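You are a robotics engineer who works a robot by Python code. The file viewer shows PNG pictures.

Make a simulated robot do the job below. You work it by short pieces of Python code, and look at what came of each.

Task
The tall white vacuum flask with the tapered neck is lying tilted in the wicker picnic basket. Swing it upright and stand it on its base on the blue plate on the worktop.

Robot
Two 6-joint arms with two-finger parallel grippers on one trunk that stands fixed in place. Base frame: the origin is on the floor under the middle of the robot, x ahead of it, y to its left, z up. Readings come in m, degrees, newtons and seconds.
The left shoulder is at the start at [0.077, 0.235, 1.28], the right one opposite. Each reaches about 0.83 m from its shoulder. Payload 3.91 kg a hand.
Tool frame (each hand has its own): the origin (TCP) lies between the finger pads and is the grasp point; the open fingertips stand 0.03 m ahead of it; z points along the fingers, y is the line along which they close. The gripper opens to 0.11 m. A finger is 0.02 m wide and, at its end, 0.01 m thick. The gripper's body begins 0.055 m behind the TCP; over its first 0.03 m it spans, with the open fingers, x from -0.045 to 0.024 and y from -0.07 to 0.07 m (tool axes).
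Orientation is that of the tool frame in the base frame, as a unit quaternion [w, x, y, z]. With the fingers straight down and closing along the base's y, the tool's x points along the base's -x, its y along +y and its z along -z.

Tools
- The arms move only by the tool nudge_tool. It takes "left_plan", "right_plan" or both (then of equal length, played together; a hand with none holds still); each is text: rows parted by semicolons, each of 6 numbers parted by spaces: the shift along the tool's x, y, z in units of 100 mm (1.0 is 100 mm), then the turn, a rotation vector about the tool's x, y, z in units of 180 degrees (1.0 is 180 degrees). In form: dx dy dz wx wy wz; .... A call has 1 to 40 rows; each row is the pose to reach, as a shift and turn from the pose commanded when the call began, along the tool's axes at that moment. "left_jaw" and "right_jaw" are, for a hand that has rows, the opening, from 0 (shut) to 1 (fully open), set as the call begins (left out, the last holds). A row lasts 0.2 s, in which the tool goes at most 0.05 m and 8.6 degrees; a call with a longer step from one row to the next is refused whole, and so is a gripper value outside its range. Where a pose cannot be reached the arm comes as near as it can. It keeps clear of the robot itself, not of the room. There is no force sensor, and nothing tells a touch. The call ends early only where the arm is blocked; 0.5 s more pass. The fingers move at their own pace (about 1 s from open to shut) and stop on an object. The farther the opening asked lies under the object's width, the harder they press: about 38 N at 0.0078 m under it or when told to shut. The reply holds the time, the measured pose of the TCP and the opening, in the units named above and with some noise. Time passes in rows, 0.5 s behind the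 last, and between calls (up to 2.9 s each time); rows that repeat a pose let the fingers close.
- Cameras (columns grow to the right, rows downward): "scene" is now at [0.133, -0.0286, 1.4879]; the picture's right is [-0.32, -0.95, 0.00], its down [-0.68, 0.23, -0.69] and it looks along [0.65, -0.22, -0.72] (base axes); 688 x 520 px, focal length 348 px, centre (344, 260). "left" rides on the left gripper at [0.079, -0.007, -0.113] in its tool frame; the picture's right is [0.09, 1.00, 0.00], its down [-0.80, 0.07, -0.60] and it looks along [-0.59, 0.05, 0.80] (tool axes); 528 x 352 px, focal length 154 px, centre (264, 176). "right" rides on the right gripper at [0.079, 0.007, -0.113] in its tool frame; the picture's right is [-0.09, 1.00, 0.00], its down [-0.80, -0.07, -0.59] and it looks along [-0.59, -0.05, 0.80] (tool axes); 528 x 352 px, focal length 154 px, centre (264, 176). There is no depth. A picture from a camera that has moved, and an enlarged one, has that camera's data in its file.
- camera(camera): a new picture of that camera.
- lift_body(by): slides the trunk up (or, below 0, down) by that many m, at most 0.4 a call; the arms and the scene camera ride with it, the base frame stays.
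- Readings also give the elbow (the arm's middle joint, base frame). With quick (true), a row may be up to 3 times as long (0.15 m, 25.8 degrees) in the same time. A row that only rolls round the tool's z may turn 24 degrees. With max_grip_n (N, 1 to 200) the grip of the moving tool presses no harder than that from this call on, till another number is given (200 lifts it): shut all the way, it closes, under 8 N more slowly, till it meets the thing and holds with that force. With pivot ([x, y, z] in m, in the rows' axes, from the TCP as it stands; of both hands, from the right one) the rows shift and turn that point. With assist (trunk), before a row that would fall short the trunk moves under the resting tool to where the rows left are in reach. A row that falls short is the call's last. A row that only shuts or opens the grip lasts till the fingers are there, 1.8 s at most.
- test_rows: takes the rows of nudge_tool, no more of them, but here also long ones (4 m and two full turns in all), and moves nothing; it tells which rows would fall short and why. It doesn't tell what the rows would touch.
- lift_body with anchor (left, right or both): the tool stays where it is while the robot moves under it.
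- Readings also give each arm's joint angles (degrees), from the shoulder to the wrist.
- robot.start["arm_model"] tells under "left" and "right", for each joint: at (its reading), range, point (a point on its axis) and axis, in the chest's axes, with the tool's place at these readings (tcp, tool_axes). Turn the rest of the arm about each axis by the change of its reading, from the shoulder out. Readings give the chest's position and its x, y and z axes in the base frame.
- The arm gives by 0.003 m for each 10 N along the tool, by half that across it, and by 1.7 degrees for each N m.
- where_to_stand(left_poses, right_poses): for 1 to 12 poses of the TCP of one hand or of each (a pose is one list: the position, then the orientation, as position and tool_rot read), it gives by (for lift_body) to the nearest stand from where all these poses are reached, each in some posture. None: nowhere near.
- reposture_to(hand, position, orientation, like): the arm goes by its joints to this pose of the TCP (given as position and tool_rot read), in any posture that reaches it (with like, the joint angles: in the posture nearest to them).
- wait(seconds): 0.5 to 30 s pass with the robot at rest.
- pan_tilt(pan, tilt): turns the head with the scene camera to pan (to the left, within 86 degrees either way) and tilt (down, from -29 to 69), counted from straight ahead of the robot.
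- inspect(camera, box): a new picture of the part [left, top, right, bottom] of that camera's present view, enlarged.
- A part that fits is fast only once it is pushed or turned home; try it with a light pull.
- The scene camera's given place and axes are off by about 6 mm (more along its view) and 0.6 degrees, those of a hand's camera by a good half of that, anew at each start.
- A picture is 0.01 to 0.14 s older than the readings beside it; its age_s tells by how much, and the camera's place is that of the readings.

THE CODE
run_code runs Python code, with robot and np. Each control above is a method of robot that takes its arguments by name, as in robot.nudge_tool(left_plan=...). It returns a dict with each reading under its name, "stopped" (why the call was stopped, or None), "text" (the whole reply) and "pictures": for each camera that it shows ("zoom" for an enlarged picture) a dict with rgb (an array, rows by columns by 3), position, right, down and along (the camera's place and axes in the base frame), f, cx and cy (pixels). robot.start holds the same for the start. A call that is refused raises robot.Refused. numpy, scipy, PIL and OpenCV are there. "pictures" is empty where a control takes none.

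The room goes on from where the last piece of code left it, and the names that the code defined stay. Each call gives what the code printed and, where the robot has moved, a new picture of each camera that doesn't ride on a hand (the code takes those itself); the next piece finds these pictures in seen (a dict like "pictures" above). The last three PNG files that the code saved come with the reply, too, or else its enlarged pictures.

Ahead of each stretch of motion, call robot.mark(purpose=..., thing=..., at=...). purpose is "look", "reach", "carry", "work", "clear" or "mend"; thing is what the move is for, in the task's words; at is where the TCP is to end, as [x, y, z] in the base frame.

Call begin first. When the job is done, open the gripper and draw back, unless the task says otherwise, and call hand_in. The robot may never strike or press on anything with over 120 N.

Request:
begin()

```text
The code runs in /workdir/runs/start0.
time_s: 0.0
left_position: [0.3119, 0.319, 1.1731]
left_tool_rot: [-0.001, 0.0, 1.0, 0.001]
left_gripper_width: 0.1099
left_joint angles: [-8.5, 146.2, 0.0, 140.7, 126.8, -43.2, 36.6]
left_elbow: [0.1316, 0.4301, 1.5656]
right_position: [0.3472, -0.4872, 1.3334]
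right_tool_rot: [-0.001, 0.0, 1.0, 0.001]
right_gripper_width: 0.11
right_joint angles: [27.5, 111.0, 0.0, 102.7, 117.8, -111.1, 19.9]
right_elbow: [0.0888, -0.5592, 1.4102]
trunk travel left (down, up): [-0.775, 0.165]
chest position: [0.0032, -0.0015, 1.2812]
chest axes: [[1.0, 0.0, -0.0021], [0.0, 1.0, 0.0008], [0.0021, -0.0008, 1.0]]
head pan, tilt: [-19.0, 46.1]
at 0 s; pictures: scene
```

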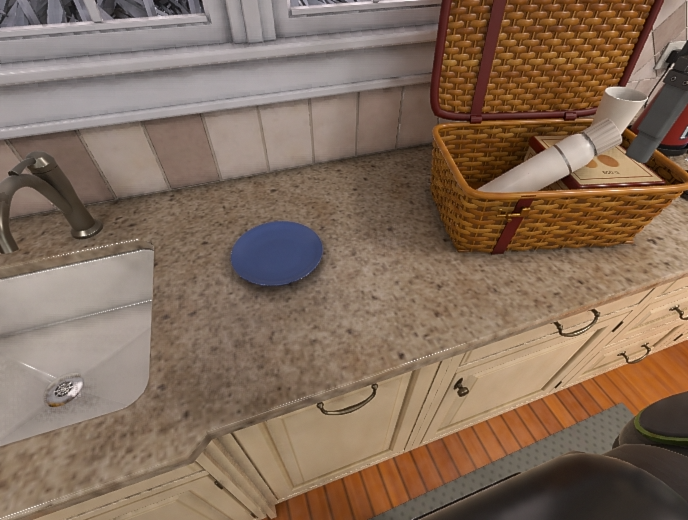

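```python
from PIL import Image
import json
print({k:(v if k not in('pictures','text') else None) for k,v in robot.start.items()})
p=robot.start['pictures']['scene']
print({k:v for k,v in p.items() if k!='rgb'})
z=robot.inspect(camera='scene',box=[420,40,688,270])
Image.fromarray(z['pictures']['zoom']['rgb']).save('z.png')
print(z['text'])
r=robot.camera(camera='right'); Image.fromarray(r['pictures']['right']['rgb']).resize((1056,704)).save('r.png')
l=robot.camera(camera='left'); Image.fromarray(l['pictures']['left']['rgb']).resize((1056,704)).save('l.png')
print(r['text'])
```

```text
{'stopped': None, 'text': None, 'time_s': 0.0, 'left_position': [0.3119, 0.319, 1.1731], 'left_tool_rot': [-0.001, 0.0, 1.0, 0.001], 'left_gripper_width': 0.1099, 'left_joint angles': [-8.5, 146.2, 0.0, 140.7, 126.8, -43.2, 36.6], 'left_elbow': [0.1316, 0.4301, 1.5656], 'right_position': [0.3472, -0.4872, 1.3334], 'right_tool_rot': [-0.001, 0.0, 1.0, 0.001], 'right_gripper_width': 0.11, 'right_joint angles': [27.5, 111.0, 0.0, 102.7, 117.8, -111.1, 19.9], 'right_elbow': [0.0888, -0.5592, 1.4102], 'trunk travel left (down, up)': [-0.775, 0.165], 'chest position': [0.0032, -0.0015, 1.2812], 'chest axes': [[1.0, 0.0, -0.0021], [0.0, 1.0, 0.0008], [0.0021, -0.0008, 1.0]], 'head pan, tilt': [-19.0, 46.1], 'pictures': None, 'arm_model': {'left': {'at': [-8.47, 146.22, 0.0, 140.71, 126.83, -43.21, 36.64], 'range': [[-66.0, 170.0], [-23.0, 147.0], [0.0, 0.0], [2.0, 144.0], [-164.0, 164.0], [-115.0, 115.0], [-172.0, 172.0]], 'point': [[0.0773, 0.166, -0.0002], [0.0747, 0.2359, -0.0001], [0.0849, 0.2946, 0.0864], [0.1283, 0.4321, 0.2855], [0.1961, 0.4017, 0.2263], [0.3049, 0.3211, 0.083], [0.305, 0.321, 0.028]], 'axis': [[0.0005, -0.9691, -0.2467], [0.9894, 0.0363, -0.1407], [0.0, 0.0, 0.0], [-0.1085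, 0.8288, -0.5489], [-0.5517, 0.4091, 0.7268], [-0.5968, -0.8024, -0.0014], [-0.0033, 0.0007, 1.0]], 'slides': [False, False, False, False, False, False, False], 'tcp': [0.3055, 0.3209, -0.107], 'tool_axes': [[-1.0, 0.0, -0.0033], [0.0, 1.0, -0.0007], [0.0033, -0.0007, -1.0]]}, 'right': {'at': [27.52, 111.02, 0.0, 102.71, 117.82, -111.09, 19.86], 'range': [[-66.0, 170.0], [-23.0, 147.0], [0.0, 0.0], [2.0, 144.0], [-164.0, 164.0], [-115.0, 115.0], [-172.0, 172.0]], 'point': [[0.0773, -0.164, 0.0], [0.0853, -0.2335, 0.002], [0.0795, -0.3319, 0.0384], [0.0838, -0.559, 0.1323], [0.168, -0.5473, 0.1746], [0.3408, -0.4846, 0.2461], [0.341, -0.4847, 0.1911]], 'axis': [[-0.0005, -0.9687, 0.2481], [-0.8859, -0.1147, -0.4495], [0.0, 0.0, 0.0], [-0.4607, 0.3316, 0.8233], [0.8762, 0.3179, 0.3623], [0.3402, -0.9403, 0.0022], [0.0032, -0.0012, -1.0]], 'slides': [False, False, False, False, False, False, False], 'tcp': [0.3414, -0.4848, 0.0561], 'tool_axes': [[-1.0, -0.0005, -0.0032], [-0.0005, 1.0, -0.0012], [0.0032, -0.0012, -1.0]]}}}
{'position': array([ 0.133 , -0.0286,  1.4879]), 'right': array([-0.3248, -0.9458,  0.    ]), 'down': array([-0.6831,  0.2346, -0.6917]), 'along': array([ 0.6541, -0.2247, -0.7222]), 'f': 348.4, 'cx': 344.0, 'cy': 260.0, 'age_s': 0.142}
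2.26 times; it has an f, cx and cy of its own
taken
at 0 s; pictures: z.png, r.png, l.png
```

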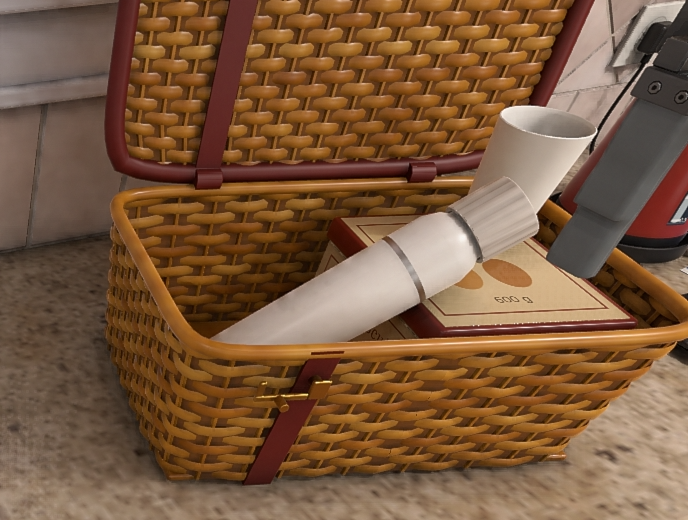

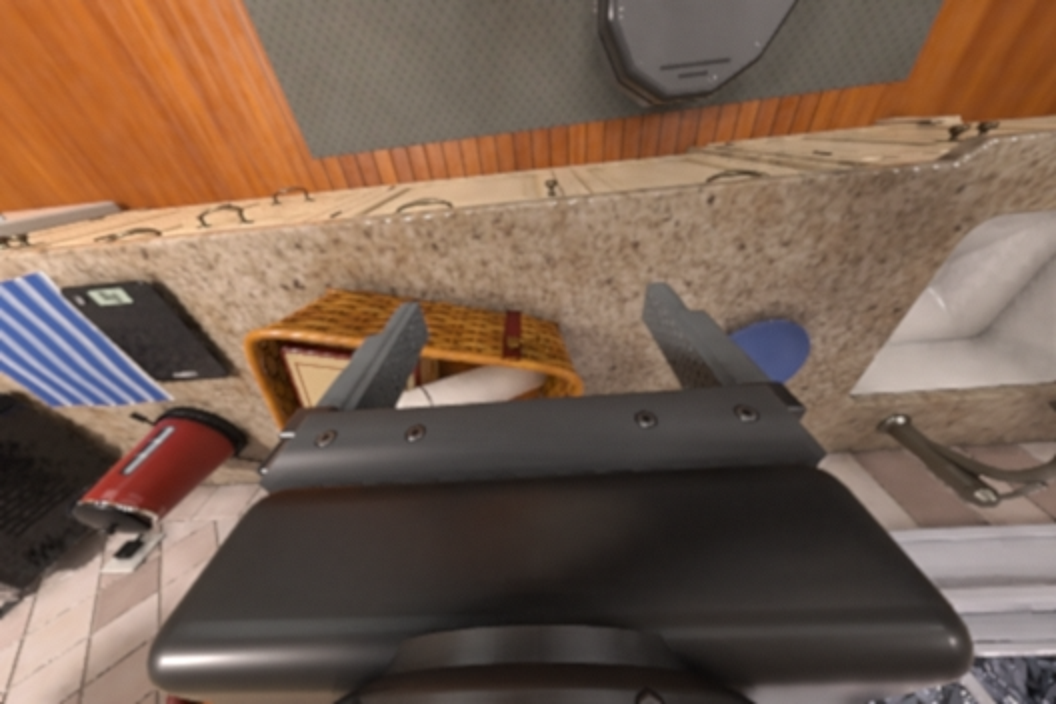

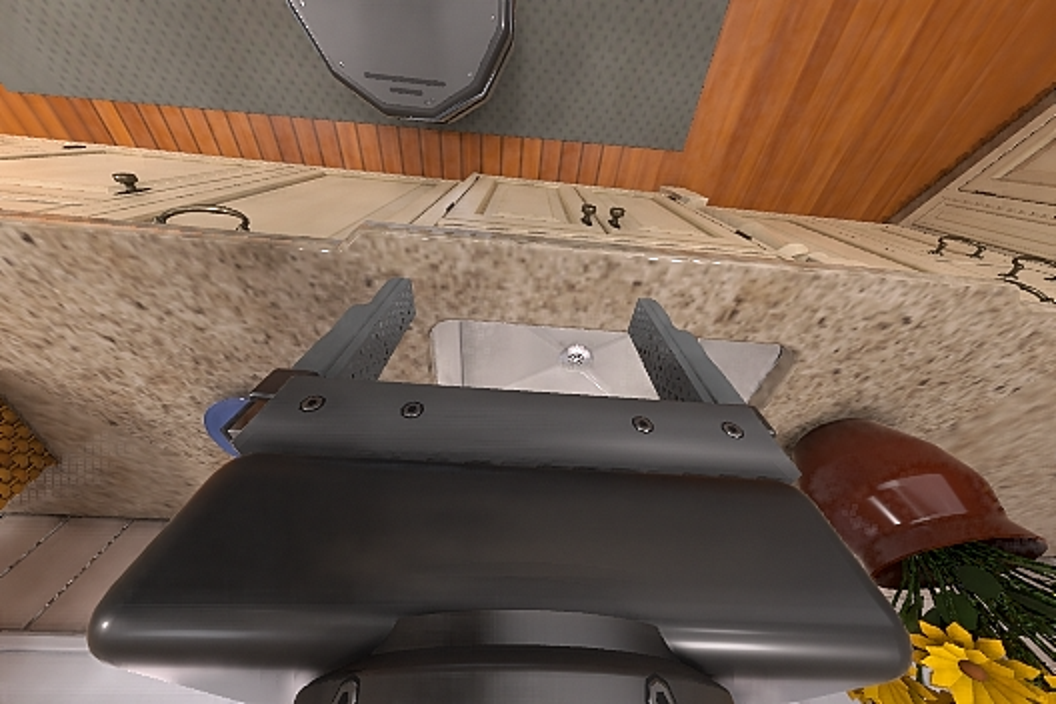

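```python
from scipy.spatial.transform import Rotation as Rot
import cv2
def ray(p,u,v):
    d=p['along']+(u-p['cx'])/p['f']*p['right']+(v-p['cy'])/p['f']*p['down']
    return np.array(p['position']),d/np.linalg.norm(d)
def onz(p,u,v,z):
    o,d=ray(p,u,v); return o+d*(z-o[2])/d[2]
def tri(*obs):
    A=np.zeros((3,3));b=np.zeros(3);rs=[]
    for p,u,v in obs:
        o,d=ray(p,u,v);M=np.eye(3)-np.outer(d,d);A+=M;b+=M@o;rs.append((o,M))
    x=np.linalg.solve(A,b)
    return x.round(4),[round(float(np.linalg.norm(M@(x-o))),4) for o,M in rs]
def proj(p,X):
    d=np.array(X)-p['position'];z=d@p['along']
    return np.array([p['cx']+p['f']*(d@p['right'])/z,p['cy']+p['f']*(d@p['down'])/z]).T
def zoom(cam,box,name):
    z=robot.inspect(camera=cam,box=box)['pictures']['zoom'];Image.fromarray(z['rgb']).save(name);return z
S0=robot.start['pictures']['scene'];R0=r['pictures']['right'];L0=l['pictures']['left'];Z0=z['pictures']['zoom']
zr=zoom('right',[110,120,310,230],'a.png')
zp=zoom('scene',[210,195,350,300],'b.png')
zr2=zoom('right',[330,130,450,210],'c.png')
for q in (zr,zp,zr2,R0,L0): print({k:v for k,v in q.items() if k!='rgb'},q['rgb'].shape)
```

```text
{'position': array([ 0.2674, -0.4796,  1.4467]), 'right': array([ 0.0883,  0.9961, -0.    ]), 'down': array([ 0.8027, -0.0712,  0.5922]), 'along': array([ 0.5899, -0.0523, -0.8058]), 'f': 407.7, 'cx': 406.6, 'cy': 178.6, 'age_s': 0.134} (352, 528, 3)
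{'position': array([ 0.133 , -0.0286,  1.4879]), 'right': array([-0.3248, -0.9458,  0.    ]), 'down': array([-0.6831,  0.2346, -0.6917]), 'along': array([ 0.6541, -0.2247, -0.7222]), 'f': 1712.2, 'cx': 658.5, 'cy': 321.4, 'age_s': 0.142} (520, 688, 3)
{'position': array([ 0.2674, -0.4796,  1.4467]), 'right': array([ 0.0883,  0.9961, -0.    ]), 'down': array([ 0.8027, -0.0712,  0.5922]), 'along': array([ 0.5899, -0.0523, -0.8058]), 'f': 679.4, 'cx': -290.4, 'cy': 202.4, 'age_s': 0.134} (352, 528, 3)
{'position': array([ 0.2674, -0.4796,  1.4467]), 'right': array([ 0.0883,  0.9961, -0.    ]), 'down': array([ 0.8027, -0.0712,  0.5922]), 'along': array([ 0.5899, -0.0523, -0.8058]), 'f': 154.4, 'cx': 264.0, 'cy': 176.0, 'age_s': 0.134} (352, 528, 3)
{'position': array([0.2318, 0.3117, 1.2855]), 'right': array([-0.0894,  0.996 ,  0.002 ]), 'down': array([0.8005, 0.0706, 0.5952]), 'along': array([ 0.5926,  0.0548, -0.8036]), 'f': 154.4, 'cx': 264.0, 'cy': 176.0, 'age_s': 0.116} (352, 528, 3)
at 0 s; pictures: a.png, b.png, c.png
```

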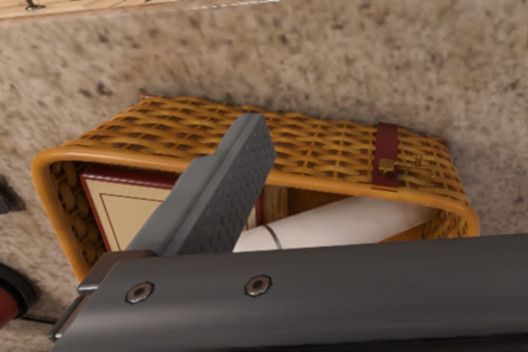

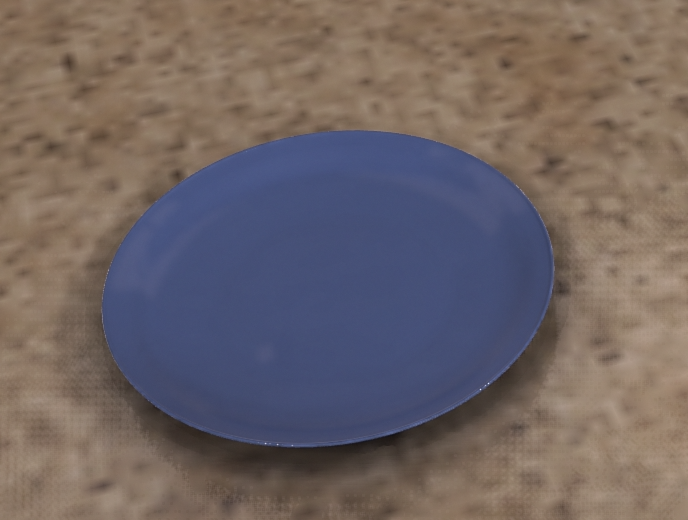

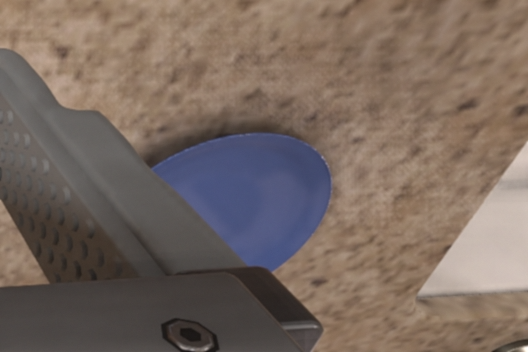

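```python
print('strap bottom',tri((Z0,260,484),(zr,387,124)))
print('strap top',tri((Z0,324,353),(zr,384,188)))
print('bottom FR',tri((Z0,567,459),(zr,143,96)))
print('bottom FL',tri((Z0,168,478),(zr,447,140)))
print('tin FR',tri((Z0,640,322),(zr,82,172)))
print('faucet',tri((S0,87,229),(R0,895/2,423/2)))
print('sink corner',tri((S0,153,250),(R0,853/2,393/2)))
print('drain',tri((S0,66,388),(L0,576/2,354/2)))
print('knob',tri((S0,463,391),(R0,551/2,184/2),(L0,125/2,178/2)))
za=zoom('scene',[530,80,660,190],'a.png')
zb=zoom('scene',[430,110,570,260],'b.png')
zc=zoom('right',[185,160,290,215],'c.png')
```

```text
strap bottom (array([ 0.5403, -0.5322,  0.9368]), [0.0023, 0.0023])
strap top (array([ 0.5309, -0.5275,  1.0996]), [0.0007, 0.0007])
bottom FR (array([ 0.4733, -0.8618,  0.9281]), [0.0014, 0.0014])
bottom FL (array([ 0.5735, -0.4486,  0.9396]), [0.0012, 0.0012])
tin FR (array([ 0.4979, -0.8626,  1.0769]), [0.0006, 0.0006])
faucet (array([0.9123, 0.34  , 0.952 ]), [0.0029, 0.0029])
sink corner (array([0.8052, 0.1971, 0.9423]), [0.0067, 0.0067])
drain (array([0.6625, 0.4661, 0.7015]), [0.0033, 0.0033])
knob (array([ 0.3838, -0.4347,  0.622 ]), [0.0018, 0.0007, 0.002])
at 0 s; pictures: a.png, b.png, c.png
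```

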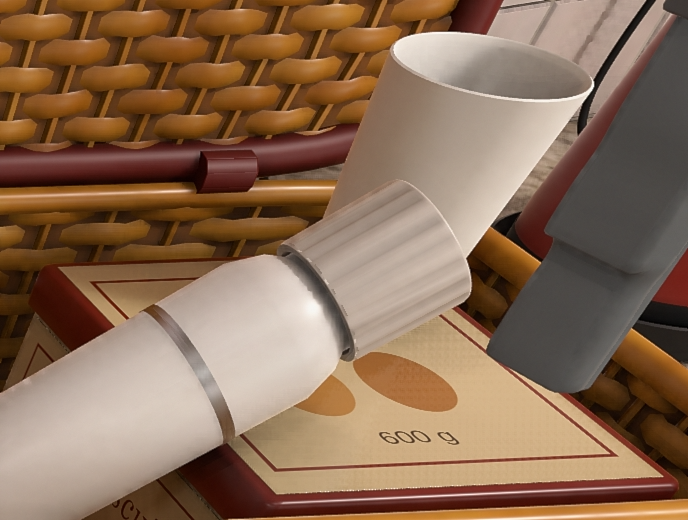

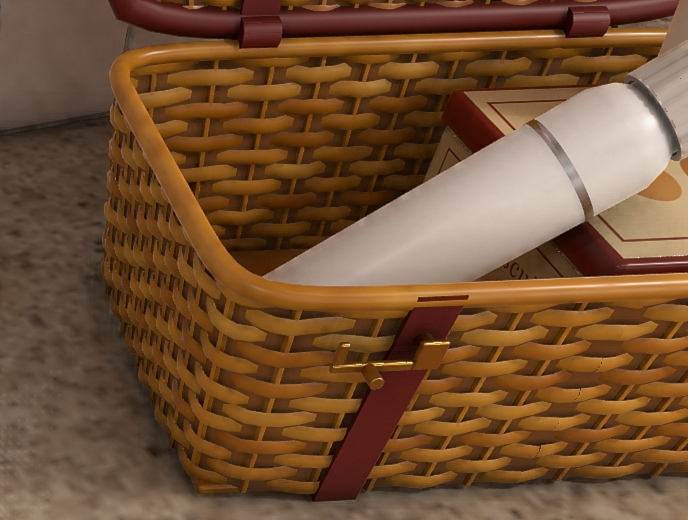

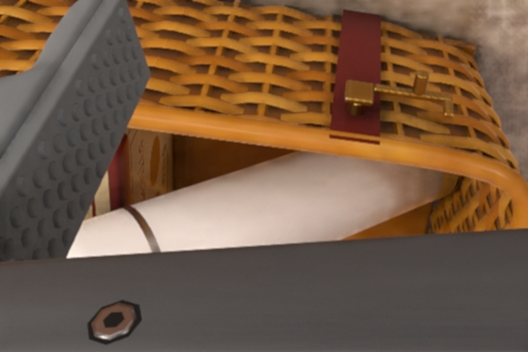

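```python
from scipy.optimize import least_squares
def linedist(o,d,P,a):
    n=np.cross(d,a);n/=np.linalg.norm(n);return (P-o)@n
sil=[(zb,265,275),(zb,400,196),(zb,530,120),(zb,480,280),(zb,588,221),(za,0,387),(za,146,309),(za,226,444),(za,105,511),
     (zc,82,222),(zc,128,206),(zc,296,153),(zc,345,238),(zc,441,197)]
def unp(x):
    az,el=x[2],x[3]
    return np.array([x[0],-0.7,x[1]]),np.array([np.cos(el)*np.sin(az),-np.cos(el)*np.cos(az),np.sin(el)])
def res(x):
    P,a=unp(x);return [abs(linedist(*ray(*s),P,a))-x[4] for s in sil]
f=least_squares(res,[0.6,1.1,0,0.6,0.035]);print(f.x,np.degrees(f.x[2:4]),np.round(f.fun,4))
P,a=unp(f.x);print(P,a)
def along_axis(p,u,v,P,a):
    o,d=ray(p,u,v);A=np.array([d,-a]).T;t=np.linalg.lstsq(A,P-o,rcond=None)[0];X=o+t[0]*d
    return round(t[1],4),X.round(4),round(np.linalg.norm(X-P-t[1]*a),4)
for n,s in dict(band1=(za,148,308),band2=(za,228,443),sh1=(za,228,261),sh2=(za,305,400),cap0a=(za,280,249),cap0b=(za,352,360),cap1a=(za,401,180),cap1b=(za,469,297),bandr=(zc,128,206),base=(zc,443,196)).items(): print(n,along_axis(*s,P,a))
for n,s in dict(rimFL=(Z0,200,345),rimBL=(Z0,120,197),hingeL=(Z0,208,183),hingeR=(Z0,422,176),rimFR=(S0,688,183),rimBR=(Z0,520,185)).items(): print(n,onz(*s,1.10).round(3))
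for n,s in dict(tinBL=(za,42,266),tinFL=(za,275,503),tinFR=(za,678,485),cupbase=(za,400,250)).items(): print(n,onz(*s,1.077).round(3))
for zz in (0.94,0.95,0.96):
    pts=np.array([onz(zp,u,v,zz) for u,v in [(102,310),(554,268),(350,130),(300,447),(170,188),(517,185),(490,384),(160,410)]])
    ff=least_squares(lambda x:np.hypot(pts[:,0]-x[0],pts[:,1]-x[1])-x[2],[0.7,-0.1,0.1]);
    pr=np.array([onz(zr2,u,v,zz) for u,v in [(152,168),(250,133),(310,146),(331,185),(315,230),(272,270)]])
    print(zz,ff.x.round(4),ff.fun.round(4),(np.hypot(pr[:,0]-ff.x[0],pr[:,1]-ff.x[1])-ff.x[2]).round(4))
```

```text
[ 0.50766411  1.25778241 -0.42175544  0.7728277   0.03085704] [-24.16480659  44.27976562] [ 0.0007  0.0002 -0.0003  0.0014  0.0008  0.002  -0.001   0.0007  0.0016
 -0.0012 -0.0009 -0.0023 -0.0018  0.0002]
[ 0.50766411 -0.7         1.25778241] [-0.29307886 -0.65320282  0.69816249]
band1 (np.float64(-0.153), array([ 0.5754, -0.5919,  1.1682]), np.float64(0.0298))
band2 (np.float64(-0.1538), array([ 0.5271, -0.6065,  1.1332]), np.float64(0.0316))
sh1 (np.float64(-0.1237), array([ 0.5667, -0.6111,  1.1886]), np.float64(0.0297))
sh2 (np.float64(-0.126), array([ 0.5195, -0.6245,  1.1529]), np.float64(0.031))
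cap0a (np.float64(-0.1083), array([ 0.5576, -0.6229,  1.1958]), np.float64(0.0236))
cap0b (np.float64(-0.1075), array([ 0.5181, -0.6356,  1.1685]), np.float64(0.0261))
cap1a (np.float64(-0.068), array([ 0.5454, -0.6494,  1.2236]), np.float64(0.023))
cap1b (np.float64(-0.0693), array([ 0.5069, -0.6606,  1.1951]), np.float64(0.0261))
bandr (np.float64(-0.1107), array([ 0.5164, -0.635 ,  1.1637]), np.float64(0.03))
base (np.float64(-0.3198), array([ 0.6228, -0.48  ,  1.0539]), np.float64(0.031))
rimFL [ 0.573 -0.436  1.1  ]
rimBL [ 0.834 -0.508  1.1  ]
hingeL [ 0.832 -0.616  1.1  ]
hingeR [ 0.769 -0.853  1.1  ]
rimFR [ 0.463 -0.853  1.1  ]
rimBR [ 0.716 -0.938  1.1  ]
tinBL [ 0.756 -0.732  1.077]
tinFL [ 0.545 -0.682  1.077]
tinFR [ 0.499 -0.86   1.077]
cupbase [ 0.709 -0.924  1.077]
0.94 [ 0.7061 -0.0674  0.1019] [-0.0006 -0.0001 -0.0002 -0.      0.0008 -0.0002  0.0004  0.    ] [-0.0161  0.0016  0.0143  0.0228  0.0264  0.0234]
0.95 [ 0.6956 -0.0667  0.1001] [-0.0006 -0.0001 -0.0002 -0.      0.0008 -0.0002  0.0004  0.    ] [-0.012  -0.0021  0.0064  0.0132  0.0172  0.0163]
0.96 [ 0.6851 -0.066   0.0982] [-0.0006 -0.0001 -0.0002 -0.      0.0008 -0.0002  0.0004  0.    ] [-0.0072 -0.0051 -0.0011  0.0036  0.0081  0.0096]
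at 0 s; pictures: none, as the robot has not moved
```

```python
def basis(a):
    e1=np.cross(a,[0,0,1.]);e1/=np.linalg.norm(e1);return e1,np.cross(e1,a)
def circ(C,a,r,n=720):
    e1,e2=basis(a);t=np.linspace(0,2*np.pi,n);return C+r*(np.outer(np.cos(t),e1)+np.outer(np.sin(t),e2))
def circdist(s,C,a,r):
    o,d=ray(*s);X=circ(C,a,r)-o;D=X-np.outer(X@d,d);n=np.linalg.norm(D,axis=1)
    i=np.argmin(n[:-1]);j=i+1;e=D[j]-D[i];e/=np.linalg.norm(e);return np.cross(e,D[i])@d
band=[(za,150,309),(za,178,333),(za,203,368),(za,221,405),(za,229,438),(zc,129,207),(zc,145,225),(zc,157,250)]
def unp(x):
    az,el=x[3],x[4]
    return np.array(x[:3]),np.array([np.cos(el)*np.sin(az),-np.cos(el)*np.cos(az),np.sin(el)])
def res(x):
    P,a=unp(x);return [abs(linedist(*ray(*s),P,a))-x[5] for s in sil]+[circdist(s,P,a,x[5]) for s in band]
f=least_squares(res,[0.6,-0.68,1.11,-0.2,0.5,0.035]);print(f.x,np.degrees(f.x[3:5]),np.round(f.fun,4))
P,a=unp(f.x);print(P,a)
for n,s in dict(band1=(za,148,308),band2=(za,228,443),sh1=(za,228,261),sh2=(za,305,400),cap0a=(za,280,249),cap0b=(za,352,360),cap1a=(za,401,180),cap1b=(za,469,297),bandr=(zc,128,206),base=(zc,443,196)).items(): print(n,along_axis(*s,P,a))
```

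```text
[ 0.60232104 -0.66349581  1.1098411  -0.15731673  0.56763031  0.03367228] [-9.01358451 32.52282094] [-0.0021 -0.001   0.      0.0025  0.0021  0.0013 -0.0008  0.002   0.0027
 -0.0036 -0.0029 -0.0038  0.0026  0.0004 -0.0002  0.0011  0.0012  0.0006
 -0.0019  0.0004 -0.0012  0.0001]
[ 0.60232104 -0.66349581  1.1098411 ] [-0.13209945 -0.83276516  0.53763549]
band1 (np.float64(0.0031), array([ 0.6269, -0.6575,  1.131 ]), np.float64(0.0329))
band2 (np.float64(0.0027), array([ 0.573 , -0.6737,  1.092 ]), np.float64(0.0357))
sh1 (np.float64(0.0379), array([ 0.6227, -0.6863,  1.15  ]), np.float64(0.0334))
sh2 (np.float64(0.0356), array([ 0.5691, -0.701 ,  1.1099]), np.float64(0.0352))
cap0a (np.float64(0.0566), array([ 0.6154, -0.7037,  1.1561]), np.float64(0.0268))
cap0b (np.float64(0.058), array([ 0.5707, -0.7185,  1.1248]), np.float64(0.0297))
cap1a (np.float64(0.1063), array([ 0.6089, -0.745 ,  1.1828]), np.float64(0.027))
cap1b (np.float64(0.1051), array([ 0.5644, -0.7577,  1.1501]), np.float64(0.0298))
bandr (np.float64(0.0029), array([ 0.5776, -0.6733,  1.0941]), np.float64(0.0307))
base (np.float64(-0.208), array([ 0.6538, -0.4801,  1.0197]), np.float64(0.0339))
at 0 s; pictures: none, as the robot has not moved
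```

```python
robot.mark(purpose='look',thing='flask in the picnic basket',at=[0.3472,-0.4872,1.3334])
o=robot.pan_tilt(pan=-36,tilt=27)
print(o['text'])
S1=robot.camera(camera='scene')['pictures']['scene']
print({k:v for k,v in S1.items() if k!='rgb'})
```

```text
time_s: 1.2
left_position: [0.3119, 0.3194, 1.1733]
left_tool_rot: [-0.001, 0.0, 1.0, 0.002]
left_gripper_width: 0.1099
left_joint angles: [-8.4, 146.1, 0.0, 140.7, 126.8, -43.4, 36.6]
left_elbow: [0.1295, 0.4278, 1.5651]
right_position: [0.3472, -0.4872, 1.3333]
right_tool_rot: [-0.001, 0.0, 1.0, 0.001]
right_gripper_width: 0.11
right_joint angles: [27.1, 111.4, 0.0, 102.6, 118.1, -110.7, 19.6]
right_elbow: [0.0896, -0.5582, 1.4171]
trunk travel left (down, up): [-0.775, 0.165]
chest position: [0.0033, -0.0015, 1.2812]
chest axes: [[1.0, 0.0, -0.0022], [0.0, 1.0, 0.0008], [0.0022, -0.0008, 1.0]]
head pan, tilt: [-35.9, 27.0]
{'position': array([ 0.1316, -0.0579,  1.5184]), 'right': array([-5.867e-01, -8.098e-01,  7.000e-04]), 'down': array([-0.3696,  0.267 , -0.89  ]), 'along': array([ 0.7205, -0.5224, -0.4559]), 'f': 348.4, 'cx': 344.0, 'cy': 260.0, 'age_s': 0.133}
at 1 s; pictures: scene
```

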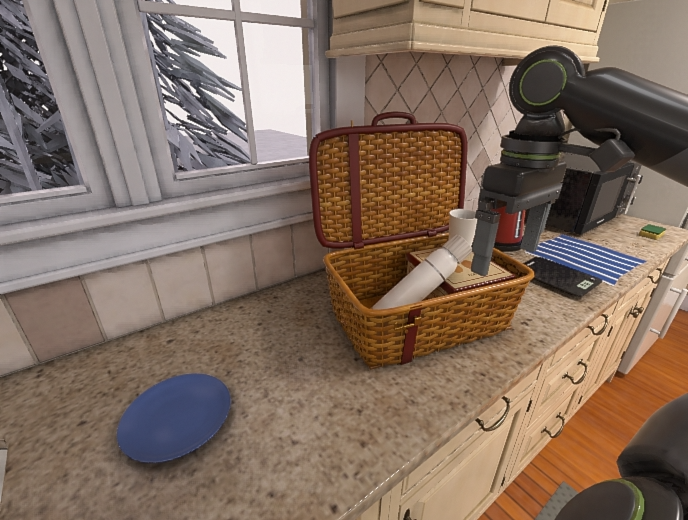

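```python
W1=onz(S1,0,378,0.932);W2=onz(S1,322,270,0.932);print('wall',W1,W2,onz(S0,100,203,0.932),onz(S0,430,144,0.932))
wd=(W2-W1)/np.linalg.norm(W2-W1);wn=np.cross(wd,[0,0,1]);print(wd,wn)
def onplane(p,u,v,P0,n):
    o,d=ray(p,u,v);return o+d*((P0-o)@n)/(d@n)
cb=onplane(S1,368,54,W1,wn);print('cab back bottom',cb,onplane(S1,330,57,W1,wn))
for off in (0.3,0.35): print('front',onplane(S1,412,50,W1+off*wn*np.sign(-wn[0]),wn),onplane(S1,598,60,W1+off*wn*np.sign(-wn[0]),wn))
print('counter edge',onz(S1,345,517,0.932),onz(S1,560,345,0.932))
zd=zoom('scene',[360,200,500,325],'a.png')
ze=zoom('scene',[105,360,245,475],'b.png')
zf=zoom('scene',[300,0,620,260],'c.png')
```

```text
wall [1.0402643  0.22647359 0.932     ] [ 1.04128769 -0.62251366  0.932     ] [1.0396687  0.33586728 0.932     ] [ 1.03863133 -0.63464987  0.932     ]
[ 0.00120542 -0.99999927  0.        ] [-0.99999927 -0.00120542  0.        ]
cab back bottom [ 1.04150549 -0.80319879  1.58966639] [ 1.04134482 -0.66990719  1.57779858]
front [ 0.74135308 -0.67694048  1.57776569] [ 0.74245312 -1.58952029  1.58556258]
front [ 0.69129178 -0.62611668  1.57289171] [ 0.6923015  -1.46377283  1.58004847]
counter edge [ 0.36679904 -0.23068121  0.932     ] [ 0.36402108 -0.89426946  0.932     ]
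at 1 s; pictures: a.png, b.png, c.png
```

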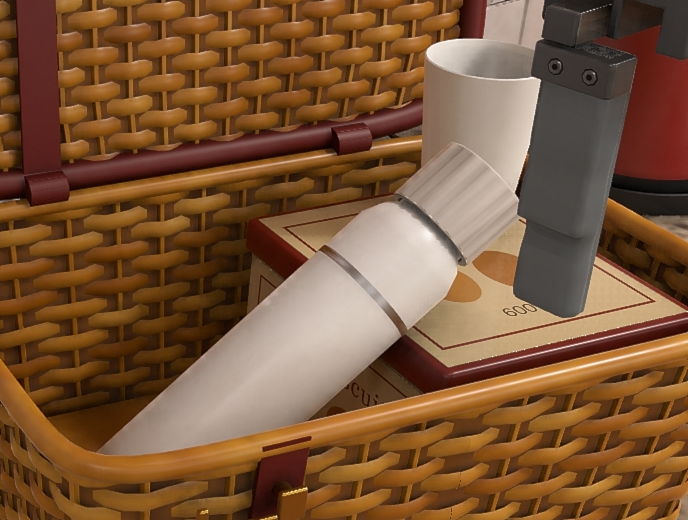

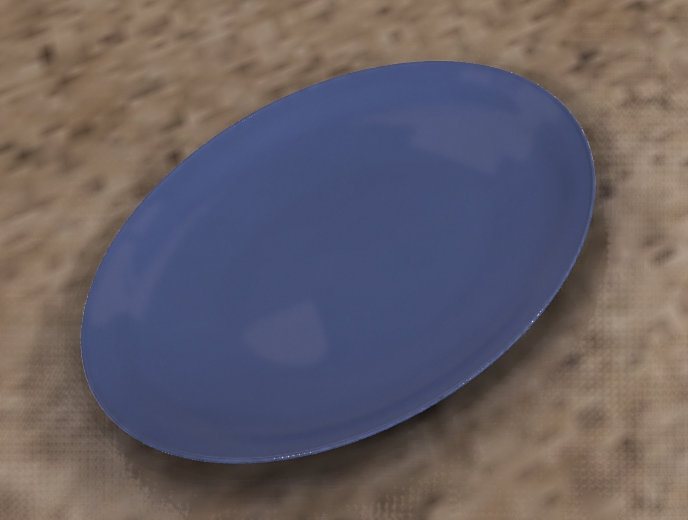

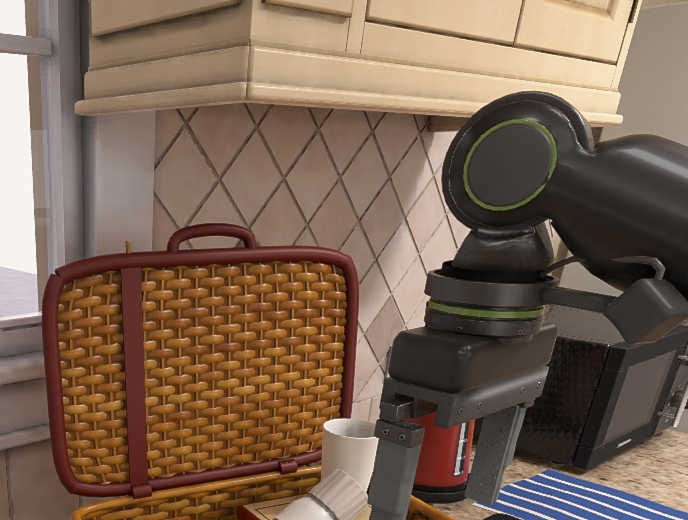

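```python
from PIL import ImageDraw
def Rq(q): return Rot.from_quat([q[1],q[2],q[3],q[0]])
def qof(R): 
    q=R.as_quat();return [q[3],q[0],q[1],q[2]]
def overlay(p,curves,name,sc=1,pts=()):
    im=Image.fromarray(p['rgb']);im=im.resize((im.width*sc,im.height*sc),Image.BICUBIC);d=ImageDraw.Draw(im)
    for c in curves:
        uv=proj(p,c)*sc;d.line([tuple(x) for x in uv],fill=(0,255,0),width=1)
    for X in pts:
        u,v=proj(p,X)*sc;d.ellipse([u-2,v-2,u+2,v+2],outline=(255,0,0))
    im.save(name)
T=np.array(o['right_position']);RT=Rq(o['right_tool_rot'])
def fing(T,RT,w):
    return [T+RT.apply([[x,s*y,0.03] for x,y in [(-.01,w/2),(.01,w/2),(.01,w/2+.01),(-.01,w/2+.01),(-.01,w/2)]]) for s in(1,-1)]
zg=zoom('scene',[460,200,560,280],'a.png')
overlay(zg,fing(T,RT,0.11),'a.png')
overlay(R0,fing(T,RT,0.11),'b.png',sc=3)
sil+= [(zd,100,453),(zd,200,357),(zd,318,251),(zd,403,336),(zd,310,422)]
band+=[(zd,323,249),(zd,350,268),(zd,380,299),(zd,404,332)]
def res(x):
    P,a=unp(x);out=[]
    for s in sil:
        t=along_axis(*s,P,a)[0]
        oo,d=ray(*s);A=np.array([d,-a]).T;t=np.linalg.lstsq(A,P-oo,rcond=None)[0][1]
        out.append(abs(linedist(oo,d,P,a))-(x[5]+x[6]*t))
    return out+[circdist(s,P,a,x[5]) for s in band]
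f=least_squares(res,[0.6,-0.68,1.11,-0.2,0.5,0.035,0]);print(f.x,np.degrees(f.x[3:5]),np.round(f.fun,4))
P,a=unp(f.x);print(P,a)
overlay(zd,[circ(P+s*a,a,f.x[5]+f.x[6]*s) for s in (0,-0.1,-0.2,0.036)]+[circ(P+0.105*a,a,0.028)],'c.png')
```

```text
[ 6.00586058e-01 -6.62513726e-01  1.11184610e+00 -1.58860844e-01
  5.75007532e-01  3.37706623e-02  9.66900211e-04] [-9.10205591 32.94550479] [-0.0015 -0.0008 -0.0002  0.0021  0.0019  0.0014 -0.001   0.0018  0.0024
 -0.0036 -0.003  -0.0042  0.0028  0.0011 -0.0021  0.0003  0.0001  0.0005
  0.001   0.0008  0.0022  0.0024  0.0019 -0.0009  0.0001 -0.0012 -0.
 -0.0022 -0.0007 -0.0003 -0.0025]
[ 0.60058606 -0.66251373  1.1118461 ] [-0.13275412 -0.82862126  0.54384111]
at 1 s; pictures: a.png, b.png, c.png
```

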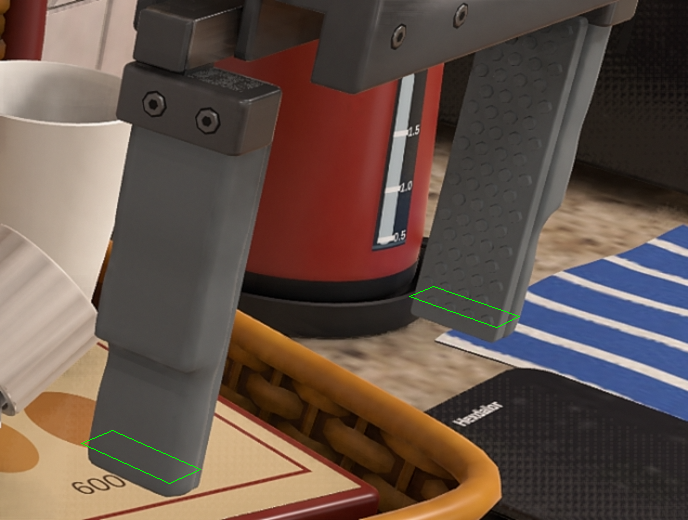

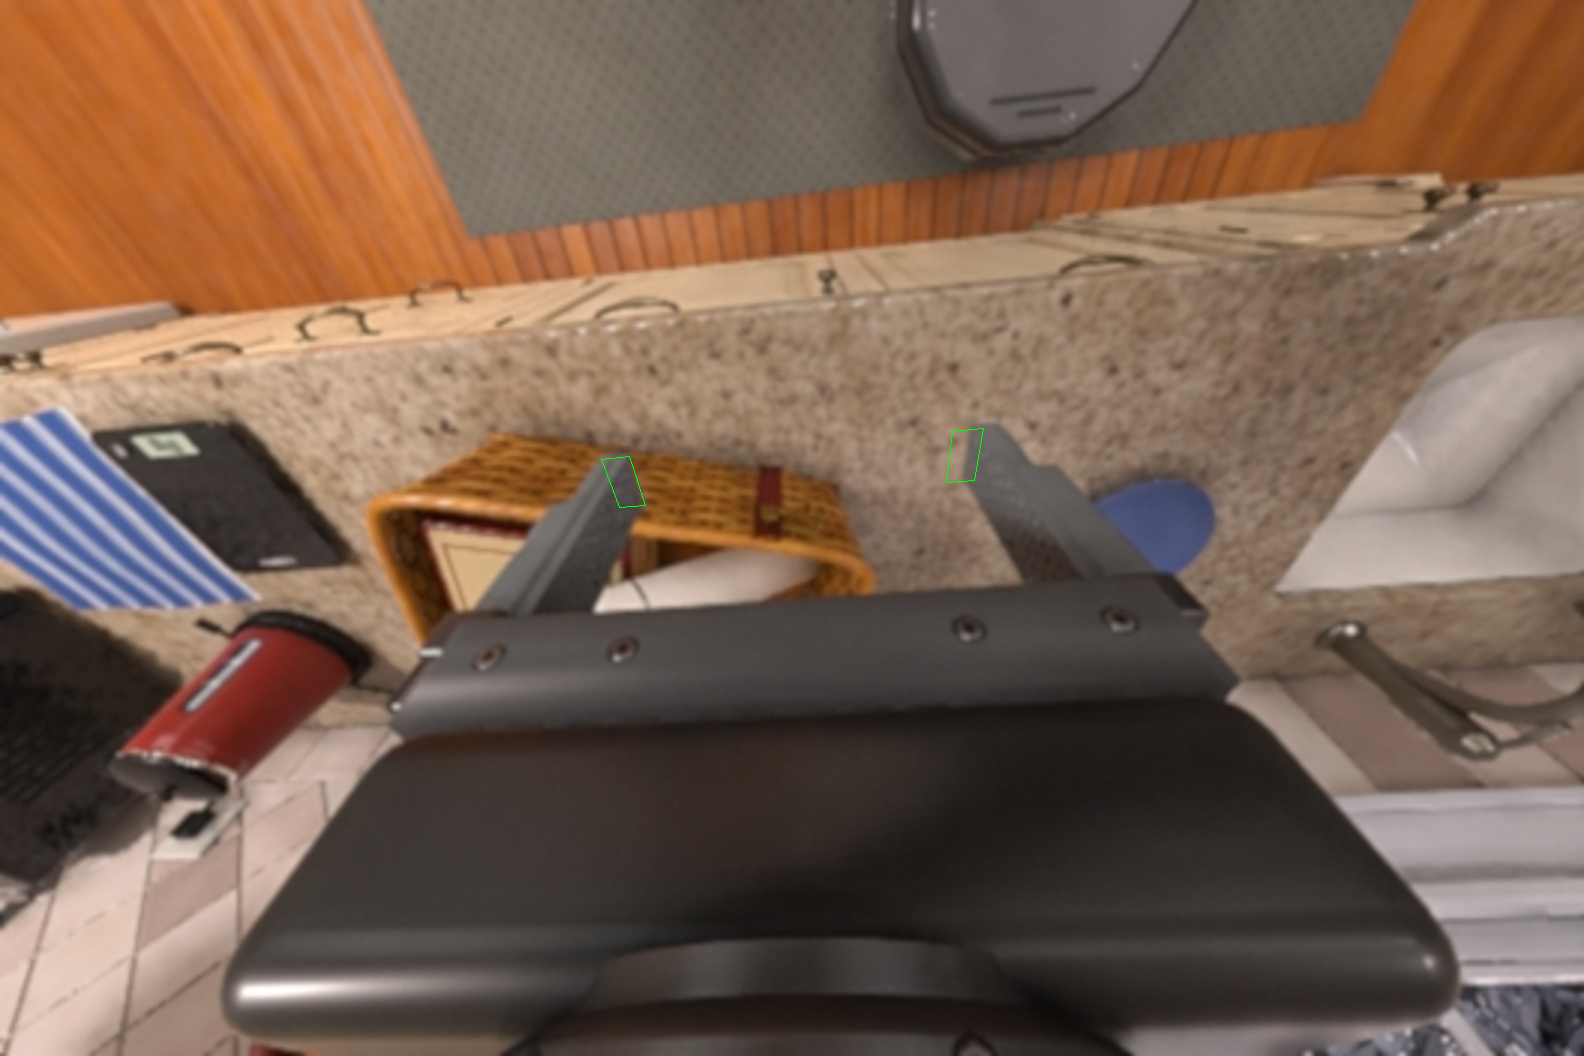

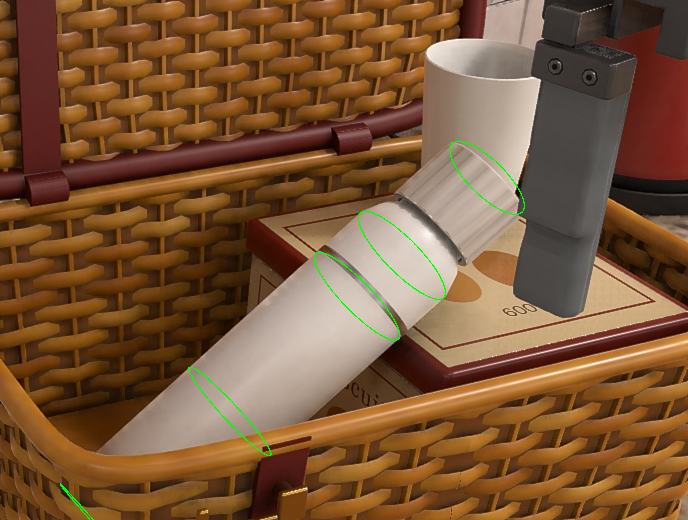

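```python
AM=robot.start['arm_model']['right']
at=np.array(AM['at']);rng=np.array(AM['range']);PT=np.array(AM['point']);AX=np.array(AM['axis'])
CH=np.array(o['chest position']);CA=np.array(o['chest axes']).T
def fk(q,full=False):
    R=np.eye(3);t=np.zeros(3);pts=[]
    for i in range(7):
        pts.append(CH+CA@(R@PT[i]+t))
        if i==2: continue
        Ri=Rot.from_rotvec(AX[i]/np.linalg.norm(AX[i])*np.radians(q[i]-at[i])).as_matrix()
        t=R@(PT[i]-Ri@PT[i])+t;R=R@Ri
    p=CH+CA@(R@np.array(AM['tcp'])+t);Rm=CA@R@np.array(AM['tool_axes']).T
    return (p,Rot.from_matrix(Rm),np.array(pts)) if full else (p,Rot.from_matrix(Rm))
idx=[0,1,3,4,5,6]
def ik(p,R,q0):
    def rs(x):
        q=np.zeros(7);q[idx]=x;pp,RR=fk(q);return np.r_[(pp-p)*10,(RR*R.inv()).as_rotvec()]
    s=least_squares(rs,np.clip(np.array(q0)[idx],rng[idx,0]+.01,rng[idx,1]-.01),bounds=(rng[idx,0],rng[idx,1]),x_scale=50)
    q=np.zeros(7);q[idx]=s.x;return q,np.linalg.norm(s.fun)
q0=np.array(o['right_joint angles']);print(fk(q0)[0],qof(fk(q0)[1]))
def graspR(a,phi,tau):
    up=np.array([0,0,1.])-a[2]*a;up/=np.linalg.norm(up)
    side=np.cross(up,a); side*=np.sign(side[0])
    z=-up*np.cos(np.radians(phi))+side*np.sin(np.radians(phi))
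    z2=z*np.cos(np.radians(tau))-a*np.sin(np.radians(tau))
    x=a-(a@z2)*z2;x/=np.linalg.norm(x)
    return Rot.from_matrix(np.array([x,np.cross(z2,x),z2]).T)
from scipy.spatial.transform import Slerp
def interp(p0,R0_,p1,R1,n):
    s=Slerp([0,1],Rot.concatenate([R0_,R1]));return [(p0+(p1-p0)*t,s(t)) for t in np.linspace(0,1,n+1)[1:]]
np.set_printoptions(suppress=True,linewidth=160)
G=P-0.04*a
for phi in (0,20,35):
  for tau in (0,12):
    RG=graspR(a,phi,tau);pre=G-0.13*RG.apply([0,0,1])
    print('phi',phi,'tau',tau,'z',RG.apply([0,0,1]).round(2))
    q=q0
    for nm,(p0,Ra,p1,Rb) in dict(pre=(T,RT,pre,RG),g=(pre,RG,G,RG)).items():
        for p,R in interp(p0,Ra,p1,Rb,5): q,e=ik(p,R,q)
        print('  ',nm,q.round(0),round(e,3),fk(q,True)[2][[3,5]].round(2).tolist())
    for yaw1,yaw2 in ((-30,10),):
        up1=np.array([0.58,-0.6,1.33]);R1=graspR(np.array([0,1e-6,1.]),0,0)
        def upR(yaw,tau):
            h=np.array([np.cos(np.radians(yaw)),np.sin(np.radians(yaw)),0]);z=h*np.cos(np.radians(tau))-np.array([0,0,1])*np.sin(np.radians(tau))
            y=np.cross(h,[0,0,1]);return Rot.from_matrix(np.array([np.cross(y,z),y,z]).T)
        fin=np.array([0.69,-0.066,1.12])
        for nm,(p0,Ra,p1,Rb) in dict(up=(G,RG,up1,upR(yaw1,tau)),fin=(up1,upR(yaw1,tau),fin,upR(yaw2,tau))).items():
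            for k,(p,R) in enumerate(interp(p0,Ra,p1,Rb,6)):
                q,e=ik(p,R,q)
                if k%2: print('  ',nm,q.round(0),round(e,3),fk(q,True)[2][[3,5]].round(2).tolist())
```

```text
[ 0.34494366 -0.48635254  1.33618969] [np.float64(7.89939787974505e-05), np.float64(-0.00021862060388488935), np.float64(0.9999998001828267), np.float64(0.0005878769339302413)]
phi 0 tau 0 z [-0.09 -0.54 -0.84]
   pre [-42. 147.   0.  83. 140. -22. -96.] 0.793 [[0.24, -0.44, 1.51], [0.48, -0.52, 1.36]]
   g [ -61.  147.    0.   74.  164.  -13. -120.] 0.772 [[0.28, -0.46, 1.45], [0.47, -0.58, 1.26]]
   up [-50. 147.   0.  86.  61. -18. -41.] 0.439 [[0.26, -0.45, 1.48], [0.47, -0.53, 1.3]]
   up [-42. 147.   0.  95.  29. -39. -30.] 0.109 [[0.24, -0.44, 1.51], [0.46, -0.49, 1.31]]
   up [-30. 134.   0. 101.  -4. -47. -35.] 0.0 [[0.17, -0.5, 1.49], [0.42, -0.5, 1.33]]
   fin [-39. 147.   0. 112. -31. -50.  -6.] 0.363 [[0.23, -0.44, 1.52], [0.41, -0.43, 1.29]]
   fin [-38. 147.   0. 117. -67. -46.  14.] 1.471 [[0.23, -0.44, 1.52], [0.39, -0.41, 1.28]]
   fin [-36. 147.   0. 126. -77. -46.  14.] 2.986 [[0.23, -0.44, 1.52], [0.36, -0.39, 1.27]]
phi 0 tau 12 z [-0.06 -0.35 -0.93]
   pre [ -46.  147.    0.   72.  160.  -33. -111.] 0.652 [[0.25, -0.45, 1.5], [0.49, -0.56, 1.38]]
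   g [ -61.  147.    0.   74.  164.  -15. -116.] 0.717 [[0.28, -0.46, 1.45], [0.47, -0.58, 1.27]]
   up [-50. 147.   0.  80. 109. -15. -86.] 0.379 [[0.26, -0.45, 1.48], [0.48, -0.55, 1.32]]
   up [-40. 147.   0.  91.  53. -28. -52.] 0.069 [[0.24, -0.44, 1.51], [0.47, -0.5, 1.35]]
   up [-24. 133.   0.  99.  17. -34. -55.] 0.0 [[0.16, -0.5, 1.5], [0.42, -0.51, 1.37]]
   fin [-35. 147.   0. 112. -26. -38.  -7.] 0.323 [[0.22, -0.44, 1.53], [0.42, -0.43, 1.31]]
   fin [-37. 147.   0. 117. -69. -42.  20.] 1.444 [[0.23, -0.44, 1.52], [0.4, -0.41, 1.28]]
   fin [-36. 147.   0. 126. -78. -44.  18.] 2.97 [[0.23, -0.44, 1.52], [0.37, -0.39, 1.27]]
phi 20 tau 0 z [ 0.26 -0.56 -0.79]
   pre [-39. 147.   0.  93.  98. -23. -59.] 0.34 [[0.23, -0.44, 1.52], [0.46, -0.49, 1.34]]
   g [-63. 147.   0.  76.  39.   3.   2.] 0.531 [[0.29, -0.46, 1.44], [0.46, -0.58, 1.24]]
   up [-51. 147.   0.  88.  34. -20. -14.] 0.268 [[0.26, -0.45, 1.48], [0.46, -0.52, 1.28]]
   up [-43. 147.   0.  96.  21. -42. -22.] 0.025 [[0.25, -0.44, 1.5], [0.45, -0.49, 1.3]]
   up [-30. 134.   0. 101.  -4. -47. -35.] 0.0 [[0.17, -0.5, 1.49], [0.42, -0.5, 1.33]]
   fin [-39. 147.   0. 112. -31. -50.  -6.] 0.363 [[0.23, -0.44, 1.52], [0.41, -0.43, 1.29]]
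   fin [-38. 147.   0. 117. -67. -46.  14.] 1.471 [[0.23, -0.44, 1.52], [0.39, -0.41, 1.28]]
   fin [-36. 147.   0. 126. -77. -46.  14.] 2.986 [[0.23, -0.44, 1.52], [0.36, -0.39, 1.27]]
phi 20 tau 12 z [ 0.28 -0.37 -0.88]
   pre [-41. 147.   0.  81. 135. -30. -93.] 0.181 [[0.24, -0.44, 1.51], [0.48, -0.53, 1.37]]
   g [ -61.  147.    0.   77.  164.   -5. -121.] 0.486 [[0.28, -0.46, 1.45], [0.47, -0.57, 1.25]]
   up [-51. 147.   0.  82.  78. -11. -56.] 0.195 [[0.26, -0.45, 1.48], [0.47, -0.54, 1.3]]
   up [-40. 146.   0.  92.  41. -28. -42.] 0.0 [[0.23, -0.45, 1.51], [0.46, -0.5, 1.34]]
   up [-24. 133.   0.  99.  17. -34. -55.] 0.0 [[0.16, -0.5, 1.5], [0.42, -0.51, 1.37]]
   fin [-35. 147.   0. 112. -26. -38.  -7.] 0.323 [[0.22, -0.44, 1.53], [0.42, -0.43, 1.31]]
   fin [-37. 147.   0. 117. -69. -42.  20.] 1.444 [[0.23, -0.44, 1.52], [0.4, -0.41, 1.28]]
   fin [-36. 147.   0. 126. -78. -44.  18.] 2.97 [[0.23, -0.44, 1.52], [0.37, -0.39, 1.27]]
phi 35 tau 0 z [ 0.5  -0.53 -0.69]
   pre [-39. 147.   0. 102.  62. -29. -24.] 0.034 [[0.24, -0.44, 1.51], [0.44, -0.46, 1.31]]
   g [-65. 147.   0.  78. -46. -10.  85.] 0.372 [[0.29, -0.46, 1.44], [0.46, -0.57, 1.23]]
   up [-53. 147.   0.  89.  15. -25.   4.] 0.153 [[0.27, -0.45, 1.47], [0.46, -0.52, 1.26]]
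   up [-44. 145.   0.  97.  13. -43. -15.] 0.0 [[0.24, -0.45, 1.5], [0.44, -0.49, 1.29]]
   up [-30. 134.   0. 101.  -4. -47. -35.] 0.0 [[0.17, -0.5, 1.49], [0.42, -0.5, 1.33]]
   fin [-39. 147.   0. 112. -31. -50.  -6.] 0.363 [[0.23, -0.44, 1.52], [0.41, -0.43, 1.29]]
   fin [-38. 147.   0. 117. -67. -46.  14.] 1.471 [[0.23, -0.44, 1.52], [0.39, -0.41, 1.28]]
   fin [-36. 147.   0. 126. -77. -46.  14.] 2.986 [[0.23, -0.44, 1.52], [0.36, -0.39, 1.27]]
phi 35 tau 12 z [ 0.51 -0.35 -0.79]
   pre [-36. 140.   0.  93.  98. -24. -67.] 0.0 [[0.2, -0.47, 1.5], [0.44, -0.52, 1.34]]
   g [-66. 147.   0.  73.  71.  12. -30.] 0.28 [[0.29, -0.46, 1.43], [0.46, -0.59, 1.24]]
   up [-52. 147.   0.  84.  38. -12. -18.] 0.065 [[0.27, -0.45, 1.48], [0.47, -0.54, 1.29]]
   up [-39. 142.   0.  93.  28. -27. -34.] 0.0 [[0.22, -0.46, 1.5], [0.45, -0.51, 1.33]]
   up [-24. 133.   0.  99.  17. -34. -55.] 0.0 [[0.16, -0.5, 1.5], [0.42, -0.51, 1.37]]
   fin [-35. 147.   0. 112. -26. -38.  -7.] 0.323 [[0.22, -0.44, 1.53], [0.42, -0.43, 1.31]]
   fin [-37. 147.   0. 117. -69. -42.  20.] 1.444 [[0.23, -0.44, 1.52], [0.4, -0.41, 1.28]]
   fin [-36. 147.   0. 126. -78. -44.  18.] 2.97 [[0.23, -0.44, 1.52], [0.37, -0.39, 1.27]]
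at 1 s; pictures: none, as the robot has not moved
```

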